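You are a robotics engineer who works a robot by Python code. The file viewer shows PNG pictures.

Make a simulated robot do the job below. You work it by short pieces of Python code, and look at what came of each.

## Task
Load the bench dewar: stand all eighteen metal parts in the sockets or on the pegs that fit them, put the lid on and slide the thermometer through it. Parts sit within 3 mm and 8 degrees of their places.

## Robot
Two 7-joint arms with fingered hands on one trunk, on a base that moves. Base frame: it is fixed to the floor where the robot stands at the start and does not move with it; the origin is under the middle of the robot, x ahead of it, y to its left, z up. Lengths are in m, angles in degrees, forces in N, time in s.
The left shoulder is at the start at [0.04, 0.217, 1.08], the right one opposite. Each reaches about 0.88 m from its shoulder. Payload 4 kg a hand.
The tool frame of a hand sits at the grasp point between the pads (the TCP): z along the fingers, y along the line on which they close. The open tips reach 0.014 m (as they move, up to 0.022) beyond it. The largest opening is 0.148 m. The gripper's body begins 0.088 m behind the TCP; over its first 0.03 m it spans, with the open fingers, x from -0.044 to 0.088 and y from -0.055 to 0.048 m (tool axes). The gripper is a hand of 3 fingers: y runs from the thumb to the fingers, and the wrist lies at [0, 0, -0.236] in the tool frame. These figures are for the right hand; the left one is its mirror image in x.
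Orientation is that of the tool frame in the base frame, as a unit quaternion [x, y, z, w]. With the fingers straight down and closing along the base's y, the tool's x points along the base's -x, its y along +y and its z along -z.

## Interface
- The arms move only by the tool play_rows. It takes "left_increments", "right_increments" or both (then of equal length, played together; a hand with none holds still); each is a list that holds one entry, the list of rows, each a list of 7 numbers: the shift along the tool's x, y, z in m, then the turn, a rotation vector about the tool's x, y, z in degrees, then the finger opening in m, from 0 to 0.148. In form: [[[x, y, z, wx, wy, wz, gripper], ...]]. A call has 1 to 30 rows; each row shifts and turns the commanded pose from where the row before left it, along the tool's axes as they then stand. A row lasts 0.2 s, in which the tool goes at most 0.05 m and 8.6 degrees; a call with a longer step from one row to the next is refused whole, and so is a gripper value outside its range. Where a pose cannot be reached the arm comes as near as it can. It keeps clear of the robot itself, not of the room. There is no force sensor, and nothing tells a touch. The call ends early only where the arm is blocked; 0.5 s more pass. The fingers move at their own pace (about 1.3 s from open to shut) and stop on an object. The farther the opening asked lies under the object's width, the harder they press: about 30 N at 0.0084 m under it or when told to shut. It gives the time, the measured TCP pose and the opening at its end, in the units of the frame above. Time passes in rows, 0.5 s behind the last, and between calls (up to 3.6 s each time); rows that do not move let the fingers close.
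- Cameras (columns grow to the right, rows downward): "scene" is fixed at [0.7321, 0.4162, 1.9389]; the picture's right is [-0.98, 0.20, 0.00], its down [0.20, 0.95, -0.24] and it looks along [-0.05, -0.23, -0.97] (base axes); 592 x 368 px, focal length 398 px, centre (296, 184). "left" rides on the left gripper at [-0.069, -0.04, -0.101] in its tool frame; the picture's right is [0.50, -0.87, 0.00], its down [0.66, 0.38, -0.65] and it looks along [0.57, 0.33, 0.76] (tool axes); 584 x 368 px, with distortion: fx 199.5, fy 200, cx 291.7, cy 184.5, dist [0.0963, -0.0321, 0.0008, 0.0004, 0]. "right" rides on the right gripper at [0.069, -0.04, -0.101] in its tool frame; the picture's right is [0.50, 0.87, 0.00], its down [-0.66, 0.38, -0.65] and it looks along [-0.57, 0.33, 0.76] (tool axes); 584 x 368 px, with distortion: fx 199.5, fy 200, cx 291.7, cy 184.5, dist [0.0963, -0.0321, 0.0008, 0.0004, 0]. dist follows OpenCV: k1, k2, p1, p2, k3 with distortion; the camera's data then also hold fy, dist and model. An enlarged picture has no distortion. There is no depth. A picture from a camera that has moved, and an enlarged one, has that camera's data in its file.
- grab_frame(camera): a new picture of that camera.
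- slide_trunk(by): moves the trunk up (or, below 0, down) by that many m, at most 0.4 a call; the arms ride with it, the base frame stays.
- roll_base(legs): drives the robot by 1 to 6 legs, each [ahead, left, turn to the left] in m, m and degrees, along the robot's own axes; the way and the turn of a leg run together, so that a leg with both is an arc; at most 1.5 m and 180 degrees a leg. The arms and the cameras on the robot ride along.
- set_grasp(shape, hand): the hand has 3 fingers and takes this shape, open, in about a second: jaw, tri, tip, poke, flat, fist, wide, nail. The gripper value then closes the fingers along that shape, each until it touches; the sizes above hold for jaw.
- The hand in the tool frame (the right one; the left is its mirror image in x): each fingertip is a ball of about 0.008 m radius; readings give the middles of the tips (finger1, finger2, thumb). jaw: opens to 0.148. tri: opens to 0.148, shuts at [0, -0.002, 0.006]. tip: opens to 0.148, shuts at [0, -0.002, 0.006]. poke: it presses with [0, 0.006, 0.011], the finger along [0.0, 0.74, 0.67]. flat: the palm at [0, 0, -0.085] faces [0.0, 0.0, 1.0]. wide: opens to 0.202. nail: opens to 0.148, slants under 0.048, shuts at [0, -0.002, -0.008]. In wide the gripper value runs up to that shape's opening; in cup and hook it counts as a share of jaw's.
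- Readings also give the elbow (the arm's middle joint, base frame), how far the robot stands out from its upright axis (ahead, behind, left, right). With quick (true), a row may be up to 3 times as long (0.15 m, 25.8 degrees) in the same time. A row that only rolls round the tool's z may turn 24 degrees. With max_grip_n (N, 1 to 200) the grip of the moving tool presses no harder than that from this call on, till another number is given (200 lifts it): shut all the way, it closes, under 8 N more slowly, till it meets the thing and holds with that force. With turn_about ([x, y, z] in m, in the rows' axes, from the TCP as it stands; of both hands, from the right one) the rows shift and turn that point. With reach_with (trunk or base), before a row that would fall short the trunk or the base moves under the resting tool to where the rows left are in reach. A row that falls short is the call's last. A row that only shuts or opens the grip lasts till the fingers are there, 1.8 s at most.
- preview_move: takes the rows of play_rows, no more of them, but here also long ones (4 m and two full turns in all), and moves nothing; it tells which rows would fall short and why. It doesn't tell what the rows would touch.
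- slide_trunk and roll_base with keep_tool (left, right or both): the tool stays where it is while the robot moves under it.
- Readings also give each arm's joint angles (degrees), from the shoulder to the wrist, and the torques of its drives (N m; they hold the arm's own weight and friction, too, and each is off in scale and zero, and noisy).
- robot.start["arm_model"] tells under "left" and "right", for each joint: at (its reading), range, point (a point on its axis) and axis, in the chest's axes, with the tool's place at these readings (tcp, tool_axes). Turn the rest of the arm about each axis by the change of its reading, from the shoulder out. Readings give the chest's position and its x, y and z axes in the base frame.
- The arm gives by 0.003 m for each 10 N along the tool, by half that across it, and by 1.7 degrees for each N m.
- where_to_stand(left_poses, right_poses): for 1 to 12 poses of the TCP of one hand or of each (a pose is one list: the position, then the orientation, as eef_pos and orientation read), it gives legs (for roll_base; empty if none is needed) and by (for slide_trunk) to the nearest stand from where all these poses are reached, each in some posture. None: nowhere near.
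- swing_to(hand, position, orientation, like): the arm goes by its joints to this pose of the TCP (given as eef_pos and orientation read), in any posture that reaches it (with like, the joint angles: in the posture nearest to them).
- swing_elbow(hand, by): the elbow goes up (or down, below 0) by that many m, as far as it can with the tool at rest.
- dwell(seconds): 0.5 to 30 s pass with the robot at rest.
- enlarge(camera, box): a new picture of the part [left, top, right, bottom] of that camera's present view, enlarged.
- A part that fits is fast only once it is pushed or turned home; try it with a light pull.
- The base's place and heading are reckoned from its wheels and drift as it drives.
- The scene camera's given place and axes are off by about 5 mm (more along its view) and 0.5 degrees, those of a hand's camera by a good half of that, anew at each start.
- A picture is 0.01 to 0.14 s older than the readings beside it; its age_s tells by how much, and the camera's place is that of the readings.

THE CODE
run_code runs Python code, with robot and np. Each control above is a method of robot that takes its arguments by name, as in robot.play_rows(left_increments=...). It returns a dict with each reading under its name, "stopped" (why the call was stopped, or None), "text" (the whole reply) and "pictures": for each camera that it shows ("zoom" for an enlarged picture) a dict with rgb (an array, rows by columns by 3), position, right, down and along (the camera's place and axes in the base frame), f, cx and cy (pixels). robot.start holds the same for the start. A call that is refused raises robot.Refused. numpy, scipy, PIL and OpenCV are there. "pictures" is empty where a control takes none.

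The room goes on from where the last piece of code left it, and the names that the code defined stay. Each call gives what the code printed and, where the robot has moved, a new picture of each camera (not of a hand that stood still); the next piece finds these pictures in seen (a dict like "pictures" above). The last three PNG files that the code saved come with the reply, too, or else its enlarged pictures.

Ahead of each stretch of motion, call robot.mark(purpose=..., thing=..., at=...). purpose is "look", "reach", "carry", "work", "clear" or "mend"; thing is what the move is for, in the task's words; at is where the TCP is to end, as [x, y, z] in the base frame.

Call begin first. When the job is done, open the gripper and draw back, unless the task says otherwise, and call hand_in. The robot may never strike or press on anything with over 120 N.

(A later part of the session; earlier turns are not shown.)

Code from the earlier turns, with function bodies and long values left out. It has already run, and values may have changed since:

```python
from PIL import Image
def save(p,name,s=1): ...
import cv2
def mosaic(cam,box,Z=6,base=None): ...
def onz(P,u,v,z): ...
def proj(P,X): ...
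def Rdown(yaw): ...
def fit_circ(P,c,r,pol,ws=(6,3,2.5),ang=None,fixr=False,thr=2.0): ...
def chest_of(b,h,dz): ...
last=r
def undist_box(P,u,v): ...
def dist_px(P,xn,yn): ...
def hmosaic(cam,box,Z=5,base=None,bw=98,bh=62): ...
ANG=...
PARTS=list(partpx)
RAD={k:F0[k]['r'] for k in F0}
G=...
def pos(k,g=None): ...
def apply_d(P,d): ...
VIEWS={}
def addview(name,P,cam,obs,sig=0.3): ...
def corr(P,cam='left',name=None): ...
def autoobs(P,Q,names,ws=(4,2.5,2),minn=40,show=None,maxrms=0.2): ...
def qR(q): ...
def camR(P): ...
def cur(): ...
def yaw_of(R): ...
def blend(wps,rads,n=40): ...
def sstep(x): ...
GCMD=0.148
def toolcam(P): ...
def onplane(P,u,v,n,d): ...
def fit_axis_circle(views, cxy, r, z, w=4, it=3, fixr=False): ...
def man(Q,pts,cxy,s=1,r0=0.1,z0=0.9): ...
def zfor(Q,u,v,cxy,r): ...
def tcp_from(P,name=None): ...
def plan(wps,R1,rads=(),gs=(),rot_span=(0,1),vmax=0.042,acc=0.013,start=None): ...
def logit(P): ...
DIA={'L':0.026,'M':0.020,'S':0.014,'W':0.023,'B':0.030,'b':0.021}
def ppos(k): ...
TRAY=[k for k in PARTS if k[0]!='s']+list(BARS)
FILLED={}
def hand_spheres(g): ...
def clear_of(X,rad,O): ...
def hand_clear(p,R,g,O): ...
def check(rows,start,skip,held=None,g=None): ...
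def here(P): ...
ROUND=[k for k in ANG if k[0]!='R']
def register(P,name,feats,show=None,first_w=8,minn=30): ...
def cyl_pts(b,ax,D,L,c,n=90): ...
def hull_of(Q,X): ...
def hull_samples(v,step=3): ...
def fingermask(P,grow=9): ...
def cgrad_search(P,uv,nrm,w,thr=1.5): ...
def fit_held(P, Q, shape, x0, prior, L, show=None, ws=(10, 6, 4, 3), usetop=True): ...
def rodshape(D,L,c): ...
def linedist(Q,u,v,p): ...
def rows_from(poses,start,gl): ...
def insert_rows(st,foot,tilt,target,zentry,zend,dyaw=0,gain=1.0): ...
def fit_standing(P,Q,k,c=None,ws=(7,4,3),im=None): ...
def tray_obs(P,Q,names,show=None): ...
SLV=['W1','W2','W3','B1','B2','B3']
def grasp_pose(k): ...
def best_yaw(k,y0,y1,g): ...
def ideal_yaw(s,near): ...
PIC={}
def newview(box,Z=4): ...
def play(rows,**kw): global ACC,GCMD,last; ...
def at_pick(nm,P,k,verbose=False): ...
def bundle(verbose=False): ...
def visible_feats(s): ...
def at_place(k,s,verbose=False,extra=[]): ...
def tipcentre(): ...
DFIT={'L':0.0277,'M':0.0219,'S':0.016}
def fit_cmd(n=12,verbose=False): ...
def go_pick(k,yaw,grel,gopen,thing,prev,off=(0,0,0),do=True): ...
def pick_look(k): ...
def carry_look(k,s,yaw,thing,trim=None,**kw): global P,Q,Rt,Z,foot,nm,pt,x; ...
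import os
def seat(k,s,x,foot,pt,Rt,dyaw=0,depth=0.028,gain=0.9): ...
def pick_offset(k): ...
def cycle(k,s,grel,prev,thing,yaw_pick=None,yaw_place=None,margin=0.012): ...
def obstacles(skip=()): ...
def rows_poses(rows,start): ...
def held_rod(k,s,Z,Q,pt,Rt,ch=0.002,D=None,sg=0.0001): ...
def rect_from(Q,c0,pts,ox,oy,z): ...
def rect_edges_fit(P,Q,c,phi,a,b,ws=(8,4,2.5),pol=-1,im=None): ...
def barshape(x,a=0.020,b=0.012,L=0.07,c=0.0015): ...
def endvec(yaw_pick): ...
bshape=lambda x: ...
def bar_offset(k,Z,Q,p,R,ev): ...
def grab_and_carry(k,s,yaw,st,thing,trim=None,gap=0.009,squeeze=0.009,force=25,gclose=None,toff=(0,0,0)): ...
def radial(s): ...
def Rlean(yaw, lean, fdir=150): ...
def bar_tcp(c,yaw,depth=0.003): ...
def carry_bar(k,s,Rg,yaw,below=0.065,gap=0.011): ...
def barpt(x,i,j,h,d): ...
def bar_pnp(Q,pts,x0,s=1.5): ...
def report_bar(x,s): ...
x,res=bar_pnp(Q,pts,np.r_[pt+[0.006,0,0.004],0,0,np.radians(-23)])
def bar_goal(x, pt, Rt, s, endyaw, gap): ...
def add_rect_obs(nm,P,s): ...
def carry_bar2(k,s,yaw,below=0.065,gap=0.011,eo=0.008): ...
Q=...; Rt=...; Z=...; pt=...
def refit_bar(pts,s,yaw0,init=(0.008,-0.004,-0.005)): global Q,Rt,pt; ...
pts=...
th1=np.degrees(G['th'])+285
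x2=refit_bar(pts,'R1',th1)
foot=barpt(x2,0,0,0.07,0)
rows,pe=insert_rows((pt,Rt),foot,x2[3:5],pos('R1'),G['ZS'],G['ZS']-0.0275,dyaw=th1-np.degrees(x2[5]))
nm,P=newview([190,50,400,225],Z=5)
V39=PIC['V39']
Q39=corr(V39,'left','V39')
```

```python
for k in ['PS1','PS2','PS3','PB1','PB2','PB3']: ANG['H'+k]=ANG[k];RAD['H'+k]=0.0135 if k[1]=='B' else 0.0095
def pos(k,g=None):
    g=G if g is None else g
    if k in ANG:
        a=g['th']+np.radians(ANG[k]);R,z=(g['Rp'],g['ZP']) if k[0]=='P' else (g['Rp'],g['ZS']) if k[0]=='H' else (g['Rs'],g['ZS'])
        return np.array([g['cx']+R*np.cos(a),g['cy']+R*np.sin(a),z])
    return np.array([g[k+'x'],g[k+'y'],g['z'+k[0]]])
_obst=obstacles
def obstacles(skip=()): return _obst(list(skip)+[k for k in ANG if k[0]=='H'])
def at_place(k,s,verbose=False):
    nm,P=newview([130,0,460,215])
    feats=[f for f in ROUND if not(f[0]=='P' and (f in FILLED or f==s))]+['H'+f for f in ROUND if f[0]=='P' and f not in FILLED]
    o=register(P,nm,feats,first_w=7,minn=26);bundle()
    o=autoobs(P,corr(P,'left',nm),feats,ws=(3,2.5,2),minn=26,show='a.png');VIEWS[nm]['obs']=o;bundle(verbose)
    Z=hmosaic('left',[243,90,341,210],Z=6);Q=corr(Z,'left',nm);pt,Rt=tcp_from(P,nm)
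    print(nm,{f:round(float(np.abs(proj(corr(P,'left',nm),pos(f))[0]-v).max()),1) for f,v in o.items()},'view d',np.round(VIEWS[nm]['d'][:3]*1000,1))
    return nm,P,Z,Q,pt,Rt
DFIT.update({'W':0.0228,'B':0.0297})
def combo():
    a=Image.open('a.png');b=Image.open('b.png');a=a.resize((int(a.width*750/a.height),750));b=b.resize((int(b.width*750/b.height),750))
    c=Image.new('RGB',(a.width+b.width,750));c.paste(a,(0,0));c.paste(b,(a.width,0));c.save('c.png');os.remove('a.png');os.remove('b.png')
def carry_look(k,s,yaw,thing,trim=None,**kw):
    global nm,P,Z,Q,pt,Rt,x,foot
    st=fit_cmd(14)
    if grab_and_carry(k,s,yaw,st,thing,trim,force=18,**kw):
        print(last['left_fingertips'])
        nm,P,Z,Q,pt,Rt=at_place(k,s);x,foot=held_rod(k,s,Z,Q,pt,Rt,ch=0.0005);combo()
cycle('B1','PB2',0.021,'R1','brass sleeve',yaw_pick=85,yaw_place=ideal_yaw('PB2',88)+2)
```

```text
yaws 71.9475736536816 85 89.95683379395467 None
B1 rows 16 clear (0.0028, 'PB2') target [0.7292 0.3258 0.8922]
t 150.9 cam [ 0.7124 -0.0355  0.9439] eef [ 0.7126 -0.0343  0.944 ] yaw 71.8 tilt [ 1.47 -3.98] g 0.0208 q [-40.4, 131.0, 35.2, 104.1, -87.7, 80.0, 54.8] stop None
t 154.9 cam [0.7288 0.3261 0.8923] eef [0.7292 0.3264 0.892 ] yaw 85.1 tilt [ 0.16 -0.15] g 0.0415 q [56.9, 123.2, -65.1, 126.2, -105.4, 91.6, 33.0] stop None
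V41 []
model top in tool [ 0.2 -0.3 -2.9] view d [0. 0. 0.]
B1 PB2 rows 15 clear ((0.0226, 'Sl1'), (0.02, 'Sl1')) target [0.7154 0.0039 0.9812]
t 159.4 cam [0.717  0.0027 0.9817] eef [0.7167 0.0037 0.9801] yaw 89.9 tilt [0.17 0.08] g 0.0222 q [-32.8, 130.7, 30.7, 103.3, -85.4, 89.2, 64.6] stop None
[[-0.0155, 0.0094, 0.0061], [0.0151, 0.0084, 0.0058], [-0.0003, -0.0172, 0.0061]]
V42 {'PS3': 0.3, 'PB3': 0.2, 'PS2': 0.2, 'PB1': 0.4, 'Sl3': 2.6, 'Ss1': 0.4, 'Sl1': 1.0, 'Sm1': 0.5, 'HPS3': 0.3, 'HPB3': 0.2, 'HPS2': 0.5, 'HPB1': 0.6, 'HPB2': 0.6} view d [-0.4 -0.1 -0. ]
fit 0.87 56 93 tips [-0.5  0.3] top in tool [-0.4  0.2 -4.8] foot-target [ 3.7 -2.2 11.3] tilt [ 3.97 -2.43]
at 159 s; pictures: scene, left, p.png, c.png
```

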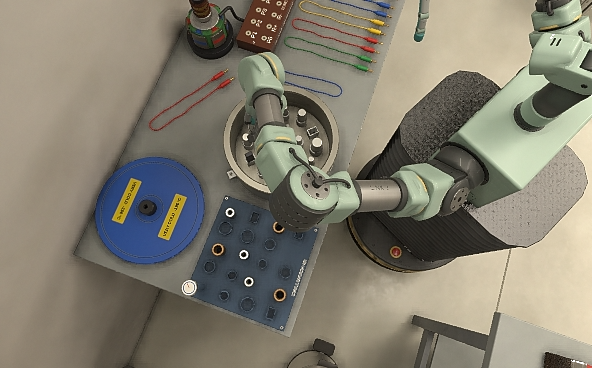

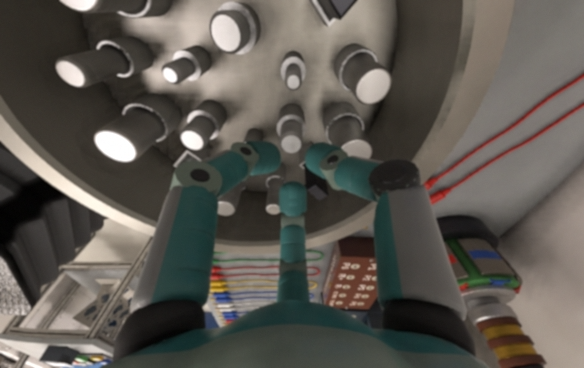

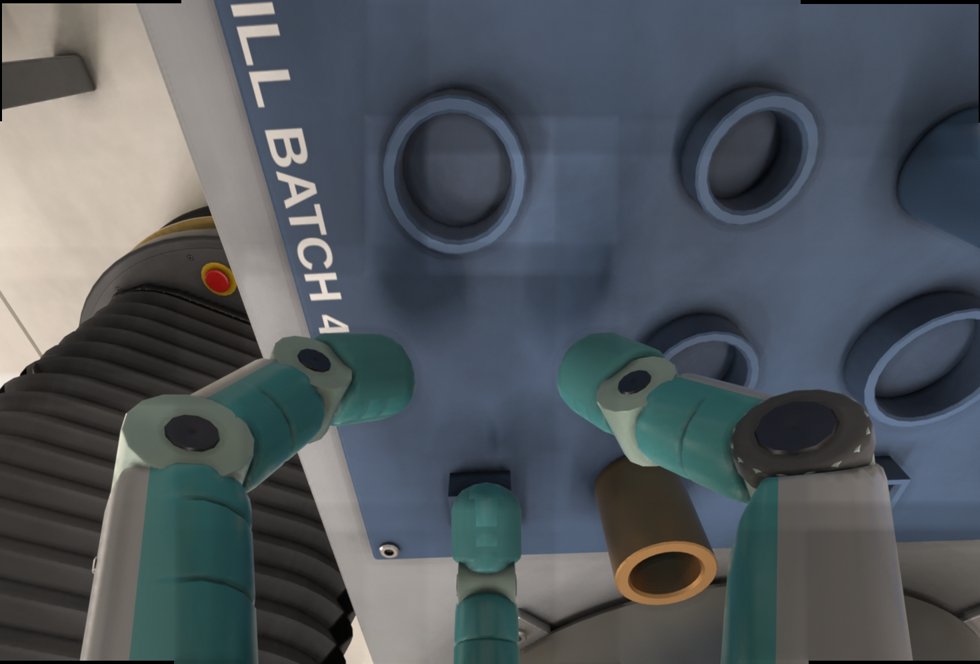

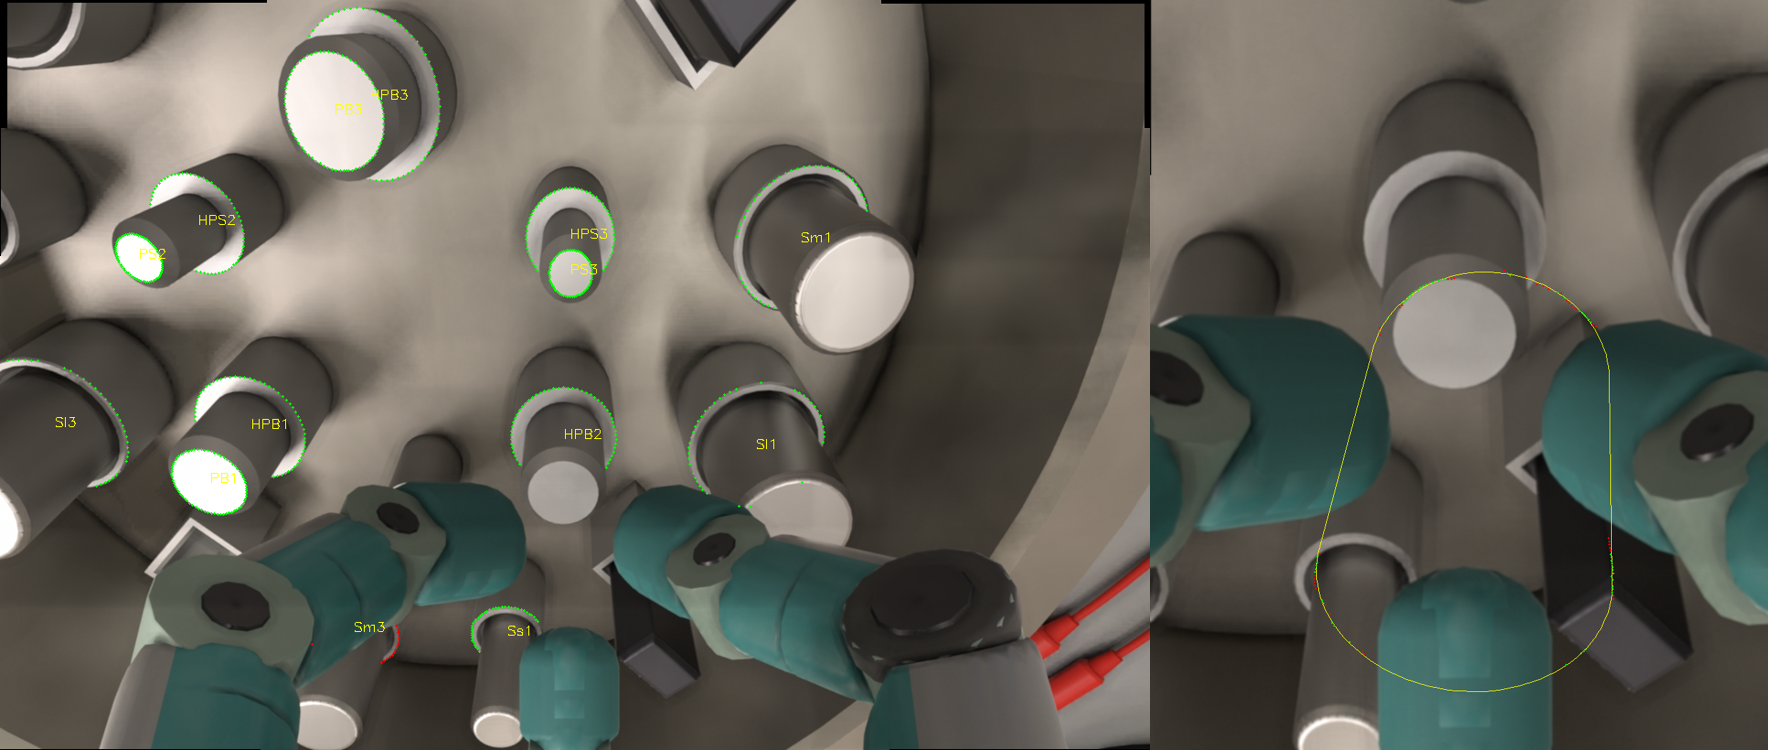

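```python
TRAY.append('B1')
V41=PIC['V41'];Q41=corr(V41,'left','V41');print(onz(Q41,665*1.5,572*1.5,G['zB']))
M2_=mosaic('scene',[175,190,345,345],Z=6);save(M2_,'a.png',1.2);save(V41,'b.png')
for f in ('p.png','c.png'):
    if os.path.exists(f): os.remove(f)
print(fit_cmd(14,True))
```

```text
[0.7476 0.2611 0.8953]
[0.783 0.064 0.982] cam [ 0.4 -1.   0.6] eef [0.9 0.3 0.5] rot [0.08 0.07 0.1 ]
[0.803 0.217 0.923] cam [ 0.5 -0.4  0.8] eef [ 1.  -1.  -0.8] rot [ 0.01  0.18 -0.22]
[0.803 0.219 0.923] cam [ 0.7 -0.5  0.6] eef [ 0.8 -0.4 -1.7] rot [-0.07 -0.   -0.14]
[0.602 0.027 0.984] cam [1.2 0.3 0.5] eef [ 0.6  0.8 -0.8] rot [-0.05  0.2  -0.  ]
[0.775 0.061 0.985] cam [-0.4  0.4  1.3] eef [-1.1  0.1  0.4] rot [0.06 0.01 0.08]
[0.776 0.061 0.946] cam [0.9 0.  0.5] eef [-0.1  0.2 -0.1] rot [-0.03 -0.1  -0.01]
[0.776 0.061 0.946] cam [-0.2  1.2  0.9] eef [ 0.5  0.2 -0.1] rot [ 0.02 -0.15 -0.06]
[0.702 0.292 0.921] cam [-1.8  1.4  0.2] eef [-1.7  0.2 -0.4] rot [ 0.05 -0.01  0.04]
[0.704 0.291 0.921] cam [-1.5  0.7  0.1] eef [-0.5 -0.7 -0.7] rot [ 0.02 -0.04 -0.05]
[ 0.713 -0.039  0.983] cam [-0.6 -0.9  0.9] eef [-0.4 -1.6  0.3] rot [-0.13  0.06 -0.34]
[ 0.713 -0.035  0.944] cam [-0.6 -0.5 -0.7] eef [-0.4  0.6 -0.6] rot [ 0.28  0.09 -0.21]
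[ 0.713 -0.035  0.944] cam [-0.5 -0.2 -0.4] eef [-0.3  1.  -0.2] rot [ 0.31  0.06 -0.19]
[0.729 0.326 0.892] cam [-0.1  0.4 -0. ] eef [ 0.2  0.7 -0.4] rot [-0.16 -0.18  0.09]
[0.716 0.004 0.981] cam [ 1.5 -1.1  0.6] eef [ 1.2 -0.  -1. ] rot [ 0.06 -0.16 -0.05]
(array([0.7155, 0.0037, 0.9811]), array([[-0.0001, -1.    ,  0.0002],
       [-1.    ,  0.0001,  0.0003],
       [-0.0003, -0.0002, -1.    ]]))
at 159 s; pictures: a.png, b.png
```

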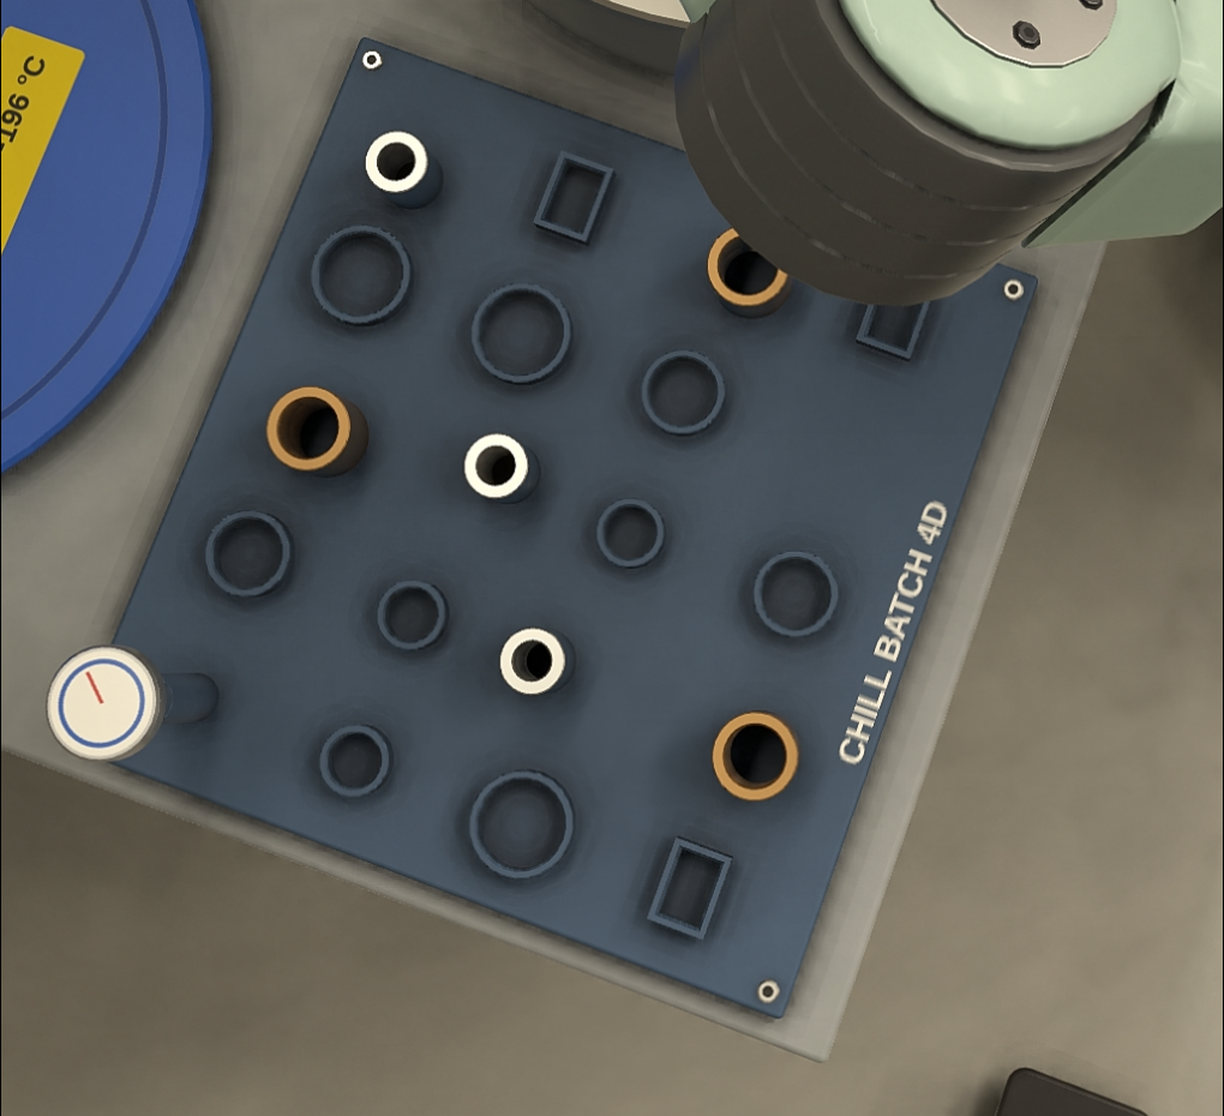

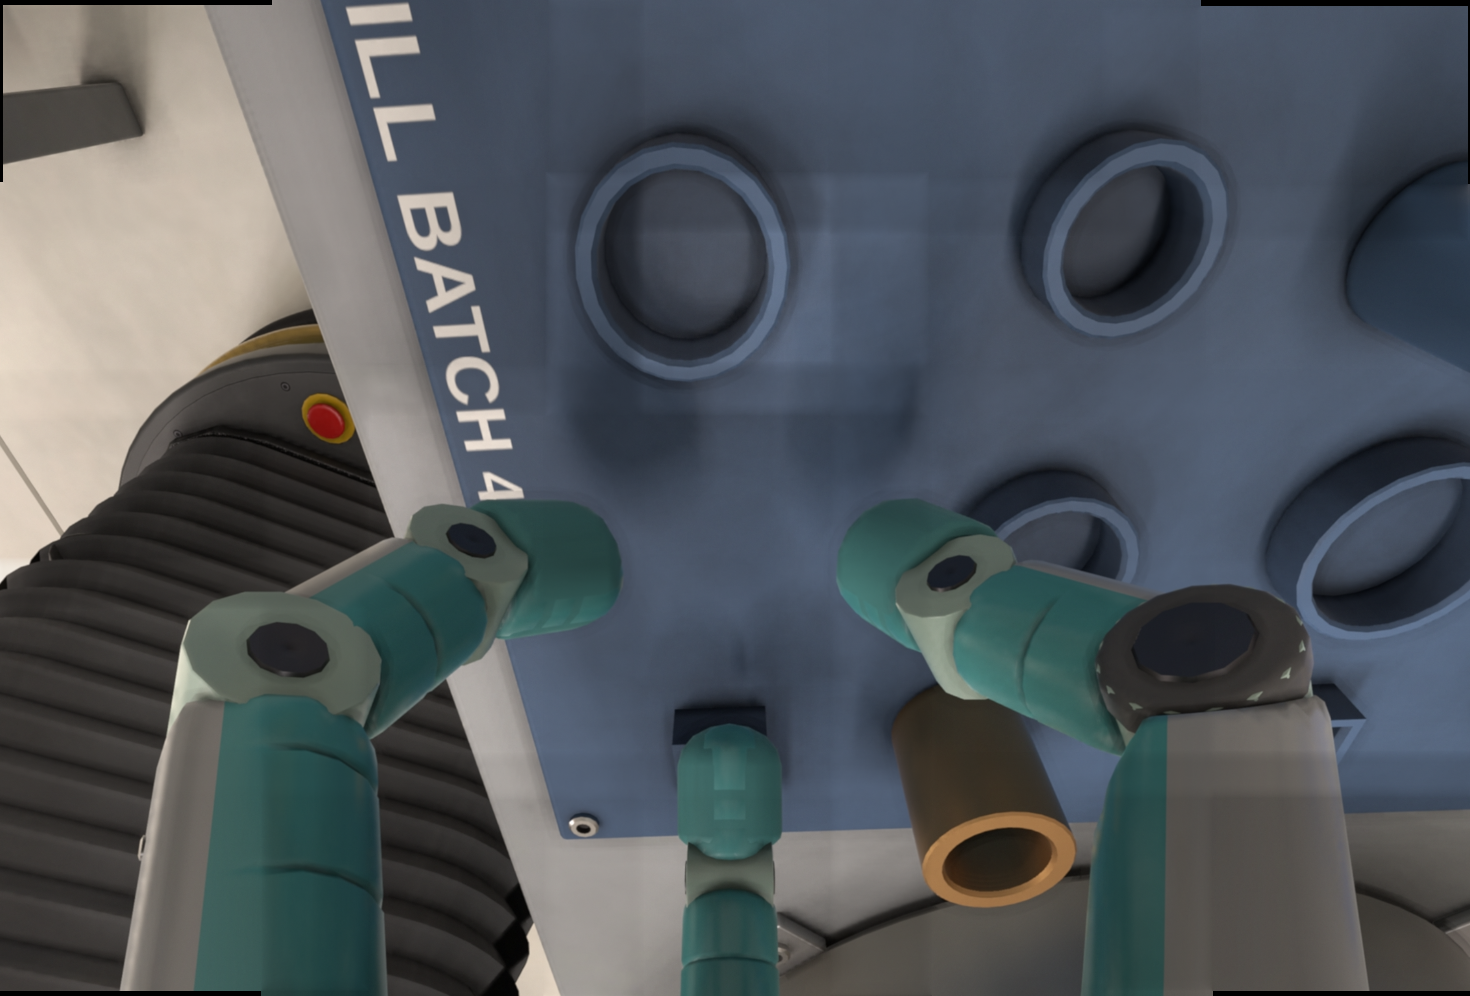

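```python
TRAY.remove('B1');TRAY.append('B4');PARTS.append('B4');SLV.append('B4');RAD['B4']=RAD['B1']
f=fit_circ(Q41,[0.7476,0.2611,G['zB']],RAD['B1'],-1,ws=(8,4,3));print(f['c'],f['r'],f['n']);G['B4x'],G['B4y']=f['c'][:2];VIEWS['V41']['obs']['B4']=proj(Q41,f['c'])[0]
def go_hover(k,yaw,grel,gopen,thing,prev,release=True,purpose='reach'):
    st=fit_cmd(14);T=grasp_pose(k)+[0,0,0.034];p0=st[0];zt=1.005
    gs=[(0,grel)]+([(0.25,gopen)] if abs(gopen-grel)>=0.0035 else [])
    rows,tr=plan([[p0[0],p0[1],zt],[T[0],T[1],zt],T],Rdown(yaw),rads=[(min(0.03,zt-p0[2]),0.04),(0.05,0.06)],rot_span=(0.2,0.8),gs=gs,start=st,acc=0.011)
    ck=check(rows,st,[prev]);print(k,'rows',len(rows),'clear',ck[0],'target',T)
    pv=robot.preview_move(left_increments=[rows])
    if 'every row' not in pv['text']: print(pv['text']);return False
    if ck[0][0]<0.001: return False
    if release:
        robot.mark(purpose='clear',thing='the part just placed',at=[float(a) for a in p0]);play([[0,0,0,0,0,0,grel]])
    robot.mark(purpose=purpose,thing=thing,at=[float(a) for a in grasp_pose(k)])
    play(rows);return True
def hover_look(k):
    nm,P=newview([100,0,490,230]);p,R=at_pick(nm,P,k);Q=corr(P,'left',nm)
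    f=fit_circ(Q,pos(k),RAD[k],-1,ws=(10,4,2.5),thr=3);im=P['rgb'].copy()
    ok=f is not None and f['n']>=45 and abs(f['r']-RAD[k])<0.0006
    if f is not None:
        for e in f['e']: cv2.circle(im,(int(round(e[0])),int(round(e[1]))),1,(0,255,0) if ok else (255,0,0),-1)
    Image.fromarray(im).resize((980,int(980*im.shape[0]/im.shape[1]))).save('p.png')
    if not ok: print('sleeve not found');return None
    print('seen',f['c'],f['r'],f['n'],'off',np.round((f['c']-p)*1000,1));return p,R,f['c']
def descend(k,p,R,c):
    T=c-[0,0,0.003];d=T-p
    poses=[(p+np.r_[d[:2]*a,d[2]*b],R) for a,b in [(0.6,0.12),(1,0.38),(1,0.68),(1,0.9),(1,1)]]
    play(rows_from(poses,(p,R),[GCMD]*5))
    z=robot.enlarge(camera='left',box=[220,110,365,205])['pictures']['zoom'];Qz=corr(z)
    f=fit_circ(Qz,c,RAD[k],-1,ws=(10,4,2.5),thr=3);pz,Rz_=tcp_from(z)
    ok=f is not None and f['n']>=36 and abs(f['r']-RAD[k])<0.0008 and np.linalg.norm((f['c']-pz)[:2])<0.003
    print('down',ok,None if f is None else (f['n'],f['r'],np.round((f['c']-pz)*1000,1)))
    if not ok: save(z,'d.png',1.5)
    return ok
def sleeve(k,s,grel,prev,thing,ypick,yplace,release=True,purpose='reach'):
    if not go_hover(k,ypick,grel,DIA[k[0]]+0.014,thing+' on the tray',prev,release,purpose): return
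    r=hover_look(k)
    if r is None or not descend(k,*r): return
    carry_look(k,s,yplace,thing+' to its peg')
print([(y,round(hand_clear(grasp_pose('B4'),Rdown(y),0.044,obstacles(['B4']))[0]*1000)) for y in range(45,121,15)])
sleeve('B4','PB2',GCMD,'none','brass sleeve',ideal_yaw('PB2',88)+2,ideal_yaw('PB2',88)+2,release=False,purpose='mend')
```

```text
[0.7472 0.2599 0.8953] 0.014907474413989388 60
[(45, 39), (60, 28), (75, 18), (90, 11), (105, 9), (120, 10)]
B4 rows 12 clear (0.0121, 'wall') target [0.7472 0.2599 0.9263]
t 162.2 cam [0.7463 0.2602 0.9263] eef [0.7456 0.2607 0.9259] yaw 90.0 tilt [-0.1  -0.22] g 0.0453 q [42.3, 115.7, -44.0, 121.8, -103.1, 97.3, 42.7] stop None
V43 ['B4']
model top in tool [ 0.4 -1.2 31. ] view d [-0.1  0.   0. ]
seen [0.7473 0.2598 0.8953] 0.01459658269906834 56 off [  1.2  -0.5 -31. ]
t 163.6 cam [0.749  0.2584 0.8932] eef [0.7482 0.2596 0.8908] yaw 89.9 tilt [ 0.03 -0.07] g 0.0453 q [42.7, 113.9, -49.8, 122.6, -105.0, 91.8, 46.1] stop None
down True (45, np.float64(0.014872098801234081), array([-1.2,  0.3,  2.1]))
B4 PB2 rows 13 clear ((0.0153, 'wall'), (0.0177, 'wall')) target [0.7155 0.0038 0.981 ]
t 167.5 cam [0.7158 0.0029 0.9826] eef [0.7144 0.004  0.9824] yaw 89.9 tilt [-0.02 -0.07] g 0.0297 q [-31.9, 130.8, 30.0, 103.5, -84.6, 88.8, 64.3] stop None
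[[-0.0171, 0.0101, 0.0048], [0.018, 0.0104, 0.0038], [0.0003, -0.0197, 0.0049]]
V44 {'PS3': 0.1, 'PB3': 0.1, 'PS2': 0.2, 'PB1': 0.1, 'Sl1': 1.7, 'Sm1': 0.6, 'HPS3': 0.2, 'HPB3': 0.1, 'HPS2': 0.3, 'HPB1': 0.2, 'HPB2': 0.2} view d [-0.8 -0.8 -0.8]
fit 0.33 217 238 tips [0.5 0.4] top in tool [ 0.5 -0.3 -2.8] foot-target [ 0.5  0.6 10.2] tilt [-0.02  0.81]
at 167 s; pictures: scene, left, p.png, c.png
```

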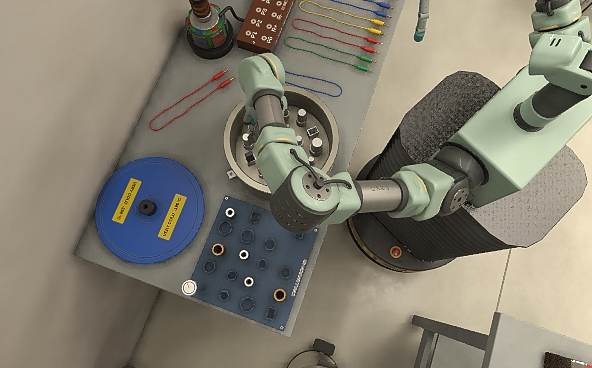

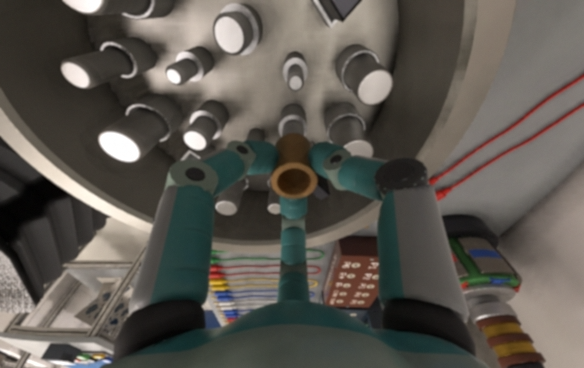

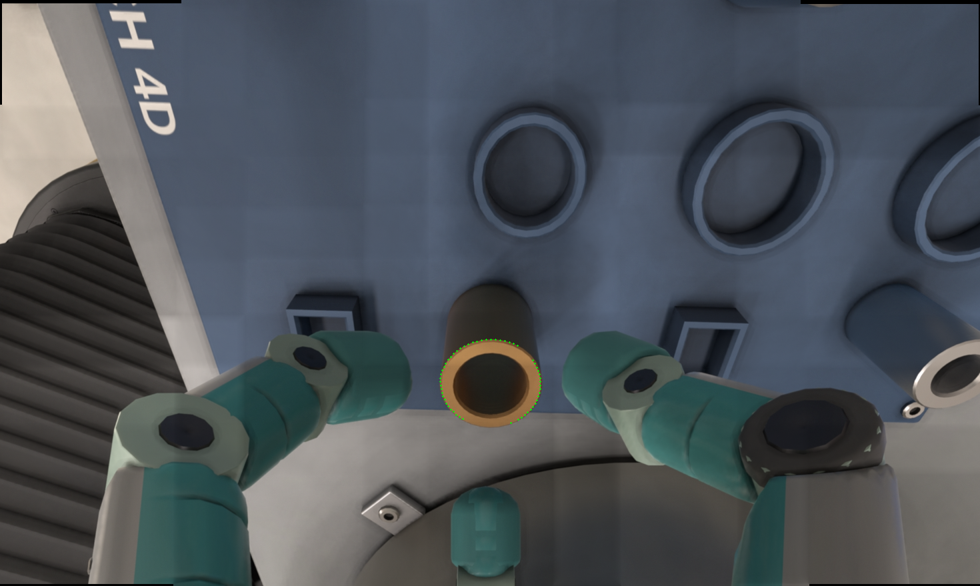

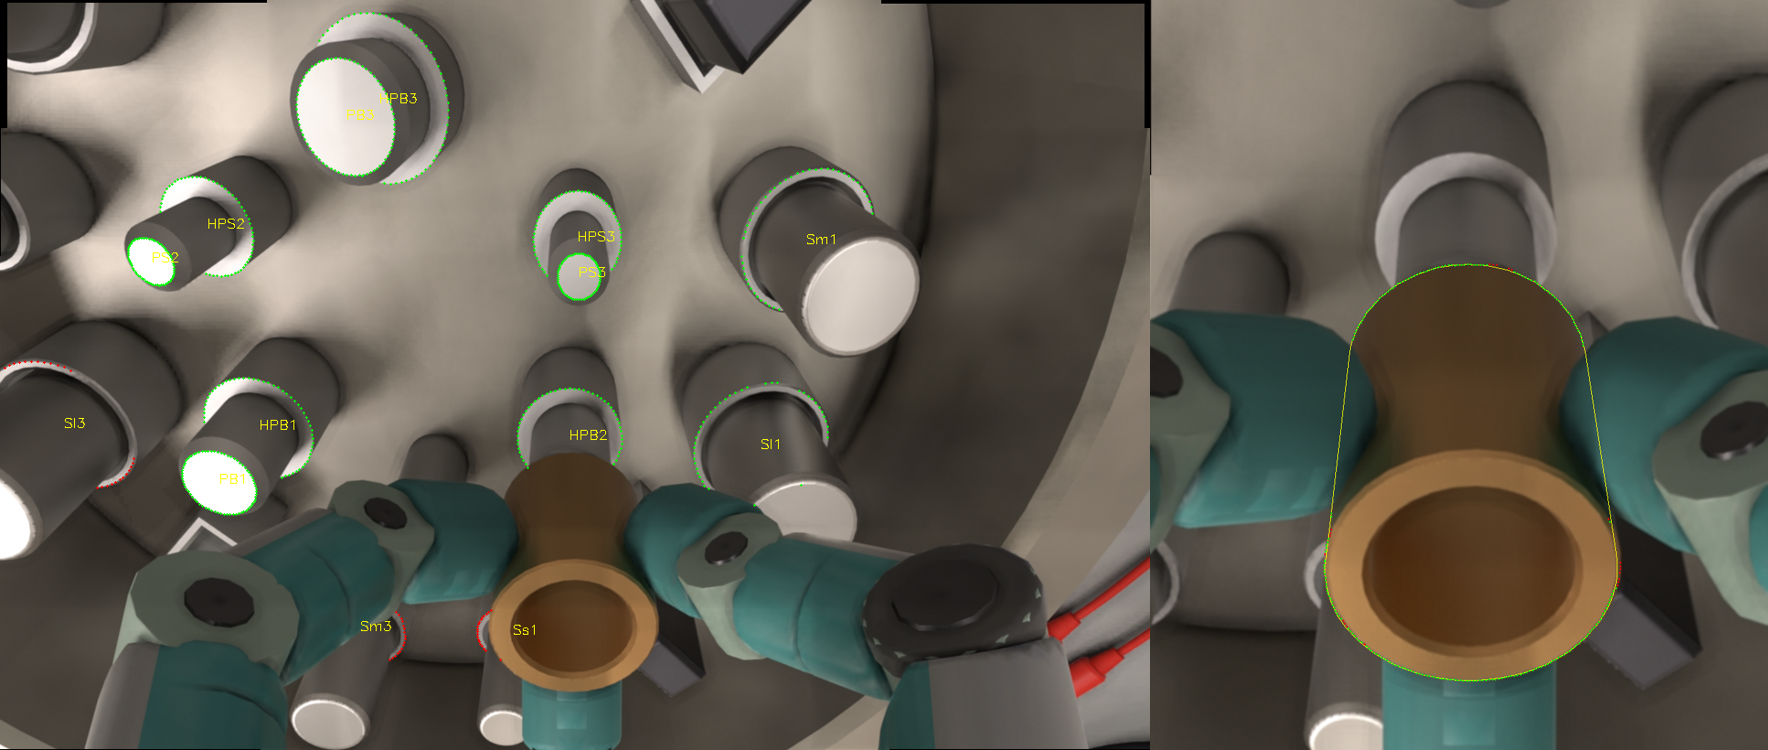

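```python
for v in ('V42','V44'):
    for f in ('Sl1','Sl3'): VIEWS[v]['obs'].pop(f,None)
ROUND=[f for f in ROUND if f[:2]!='Sl']
nm,P=seat('B4','PB2',x,foot,pt,Rt)
```

```text
expect [0.7153 0.0042 0.9444] clear (0.00463672428609066, 'Sl1')
t 169.7 cam [0.7146 0.0033 0.9439] eef [0.7155 0.0044 0.9432] yaw 90.0 tilt [ 0.26 -0.69] g 0.0301 q [-36.2, 128.2, 30.9, 106.9, -88.2, 83.9, 69.7] stop None
at 170 s; pictures: scene, left, a.png
```

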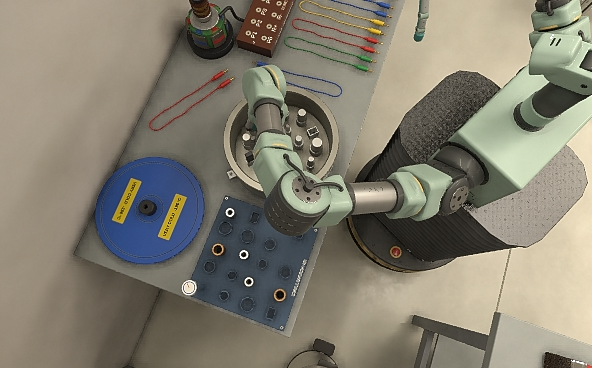

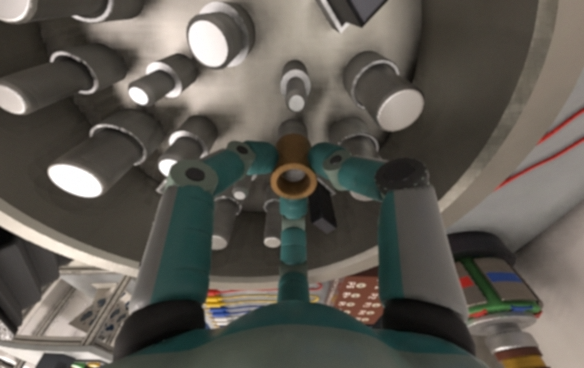

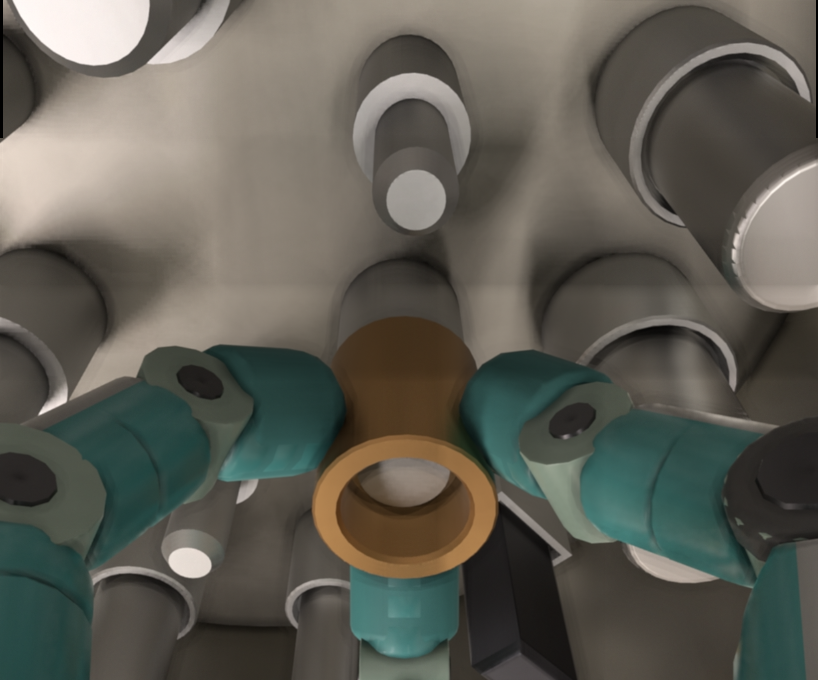

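```python
sleeve('W3','PS2',0.036,'PB2','steel sleeve',65,ideal_yaw('PS2',28)-4)
```

```text
W3 rows 17 clear (0.0041, 'Sl1') target [0.849  0.3794 0.9263]
t 170.4 cam [0.7153 0.0042 0.9435] eef [0.7153 0.0038 0.9432] yaw 90.0 tilt [ 0.33 -0.75] g 0.0344 q [-36.3, 128.2, 30.9, 106.7, -88.1, 83.8, 69.6] stop None
t 174.3 cam [0.8487 0.3818 0.9263] eef [0.8484 0.3813 0.9257] yaw 64.7 tilt [0.02 0.01] g 0.0367 q [45.9, 119.4, -58.4, 94.7, -99.7, 96.0, -15.1] stop None
V46 ['W3']
model top in tool [ 1.4 -0.8 31.2] view d [0.5 0.3 0. ]
seen [0.8489 0.3796 0.8953] 0.011084254717150807 72 off [  0.1  -1.6 -31.2]
t 175.7 cam [0.8492 0.3799 0.8929] eef [0.849  0.3794 0.8926] yaw 64.8 tilt [0.18 0.05] g 0.0367 q [47.8, 117.6, -63.6, 95.7, -99.8, 90.9, -12.1] stop None
down True (72, np.float64(0.011050747609520257), array([-0.8, -0.1,  2.3]))
W3 PS2 rows 15 clear ((0.0239, 'Sl2'), (0.022, 'wall')) target [0.6724 0.085  0.9812]
t 180.1 cam [0.6725 0.0855 0.9796] eef [0.671  0.0869 0.9797] yaw 23.6 tilt [-0.02 -0.01] g 0.0263 q [-15.1, 122.0, 20.6, 122.0, -89.1, 91.3, 4.8] stop None
[[-0.0136, 0.0073, 0.0041], [0.0139, 0.0083, 0.0047], [-0.0002, -0.0165, 0.0041]]
V47 {'PS3': 0.2, 'PB3': 0.2, 'PS1': 0.4, 'Sm2': 0.0, 'Sm3': 0.8, 'Ss1': 1.0, 'HPS3': 0.2, 'HPB3': 0.3, 'HPS2': 0.2, 'HPB1': 0.6, 'HPS1': 0.6} view d [-1.   0.4 -0.8]
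fit 0.37 160 189 tips [ 0.5 -0.5] top in tool [ 0.9 -0.6 -2.6] foot-target [0.2 1.3 8. ] tilt [0.56 1.28]
at 180 s; pictures: scene, left, p.png, c.png
```

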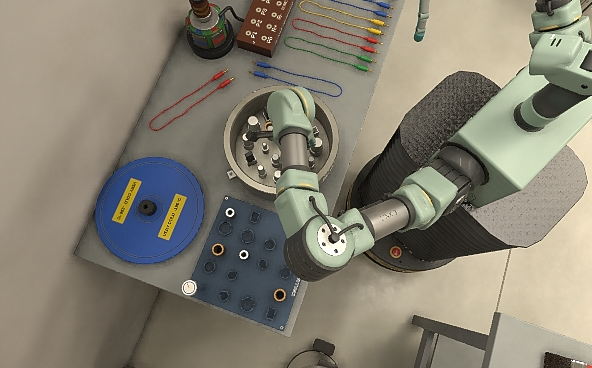

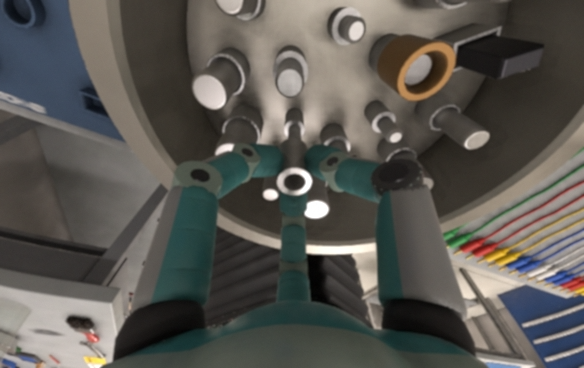

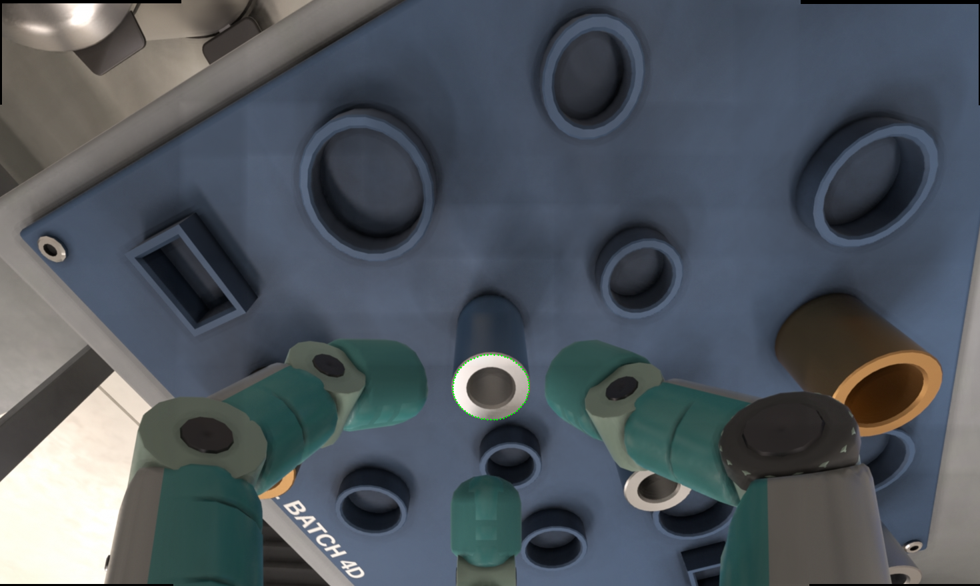

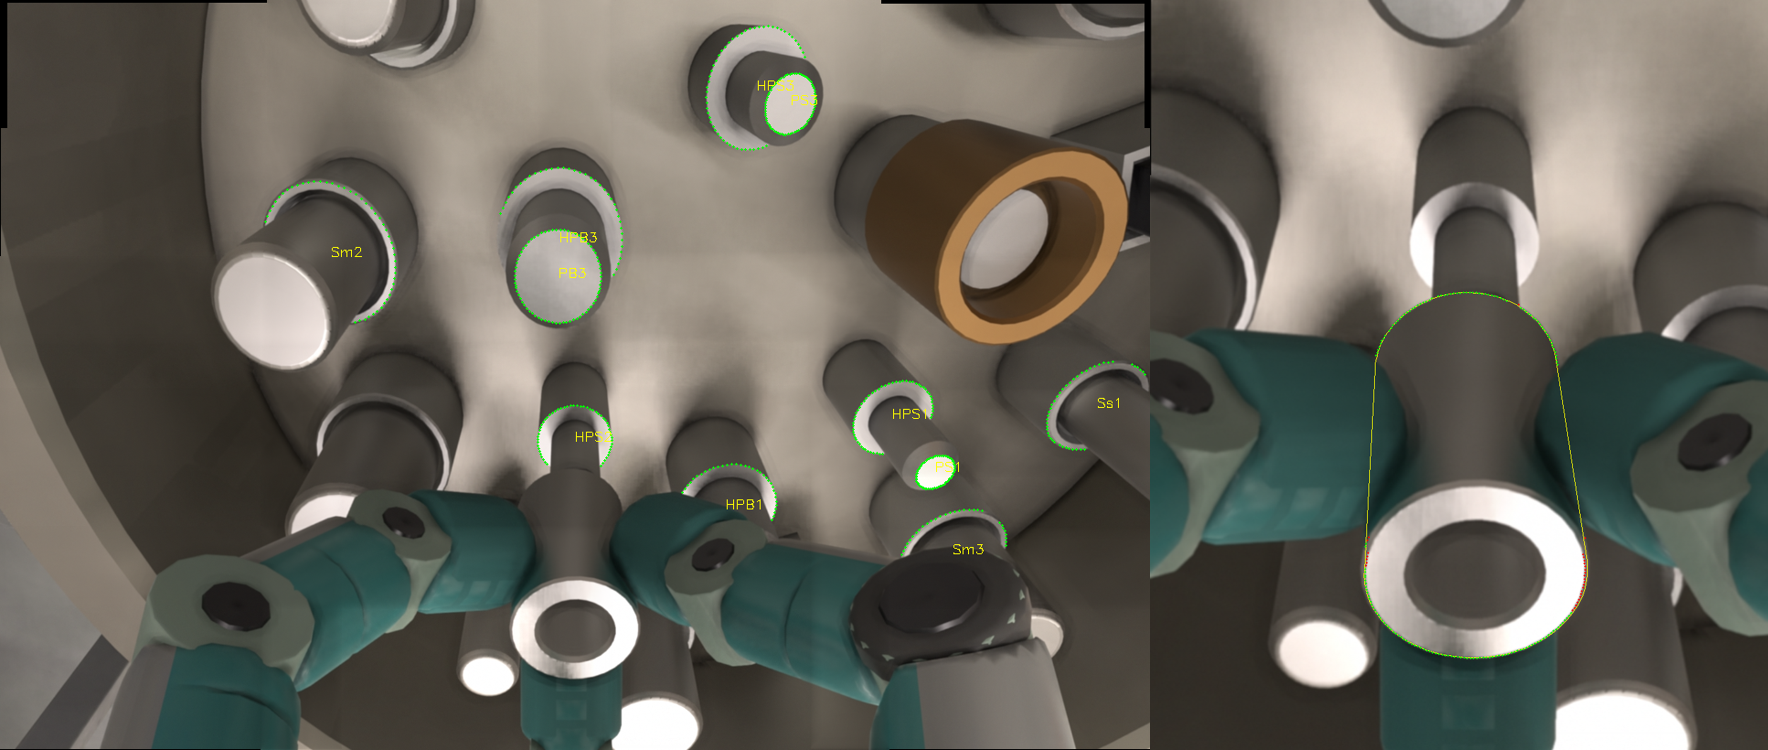

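```python
nm,P=seat('W3','PS2',x,foot,pt,Rt)
```

```text
expect [0.6729 0.086  0.9446] clear (0.005528085308920518, 'Sl2')
t 182.3 cam [0.6731 0.0834 0.9457] eef [0.6731 0.0846 0.9456] yaw 23.6 tilt [-0.53 -1.28] g 0.0263 q [-18.5, 118.7, 20.2, 124.5, -92.8, 87.0, 8.9] stop None
at 182 s; pictures: scene, left, a.png
```

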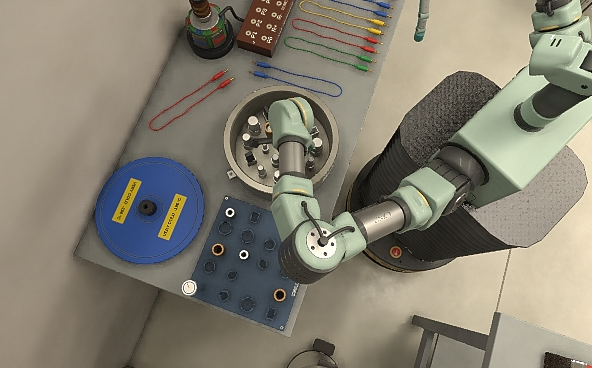

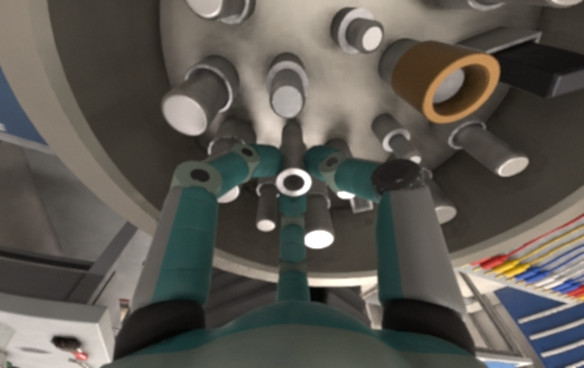

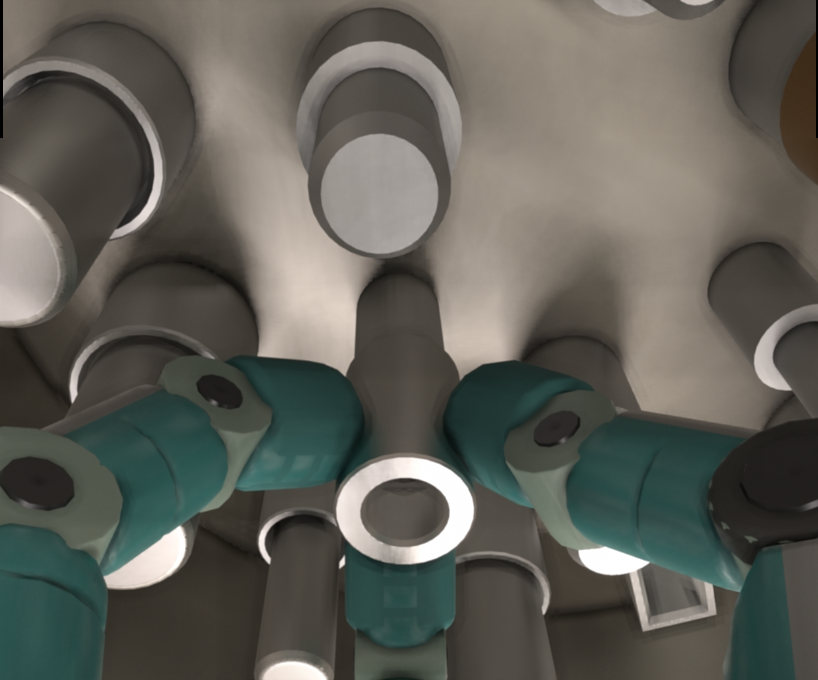

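```python
sleeve('W2','PS1',0.030,'PS2','steel sleeve',22,ideal_yaw('PS1',28)-2)
```

```text
W2 rows 14 clear (0.0063, 'Sl2') target [0.849  0.3104 0.9263]
t 182.9 cam [0.6736 0.0832 0.9454] eef [0.6736 0.0844 0.9453] yaw 23.6 tilt [-0.5  -1.33] g 0.0275 q [-18.5, 118.7, 20.2, 124.5, -92.8, 86.9, 8.9] stop None
t 186.1 cam [0.8493 0.3121 0.9268] eef [0.8488 0.3107 0.9256] yaw 22.0 tilt [ 0.01 -0.02] g 0.0377 q [35.6, 114.5, -45.3, 97.1, -100.7, 96.8, -48.3] stop None
V49 ['W1', 'W2', 'B3']
model top in tool [ 0.6 -0.7 32. ] view d [ 0.6  0.3 -0.5]
seen [0.849  0.3105 0.8953] 0.011048986890747226 67 off [ -0.4  -0.9 -32. ]
t 187.5 cam [0.8486 0.3096 0.8919] eef [0.8482 0.3104 0.8918] yaw 22.0 tilt [-0.  0.] g 0.0377 q [37.2, 112.6, -50.8, 98.6, -100.8, 91.2, -44.7] stop None
down True (72, np.float64(0.011088994695353882), array([0.6, 0.3, 3.4]))
W2 PS1 rows 15 clear ((0.0245, 'PB2'), (0.018, 'PB2')) target [0.6696 0.0053 0.9803]
t 192.2 cam [0.6676 0.0061 0.9791] eef [0.6688 0.0057 0.9797] yaw 25.9 tilt [-0.08 -0.03] g 0.0227 q [-31.1, 131.4, 32.7, 112.1, -84.5, 86.6, 10.2] stop None
[[-0.0127, 0.0075, 0.0036], [0.0135, 0.0066, 0.0034], [-0.0003, -0.0182, 0.0056]]
V50 {'PS3': 0.2, 'PB3': 0.2, 'Ss1': 0.1, 'HPS3': 0.1, 'HPB3': 0.1, 'HPS1': 0.1} view d [ 0.1 -0.4 -1. ]
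fit 0.4 152 175 tips [ 0.1 -2.2] top in tool [ 0.5 -1.4 -3. ] foot-target [-0.3  0.3  7.4] tilt [0.65 1.3 ]
at 192 s; pictures: scene, left, p.png, c.png
```

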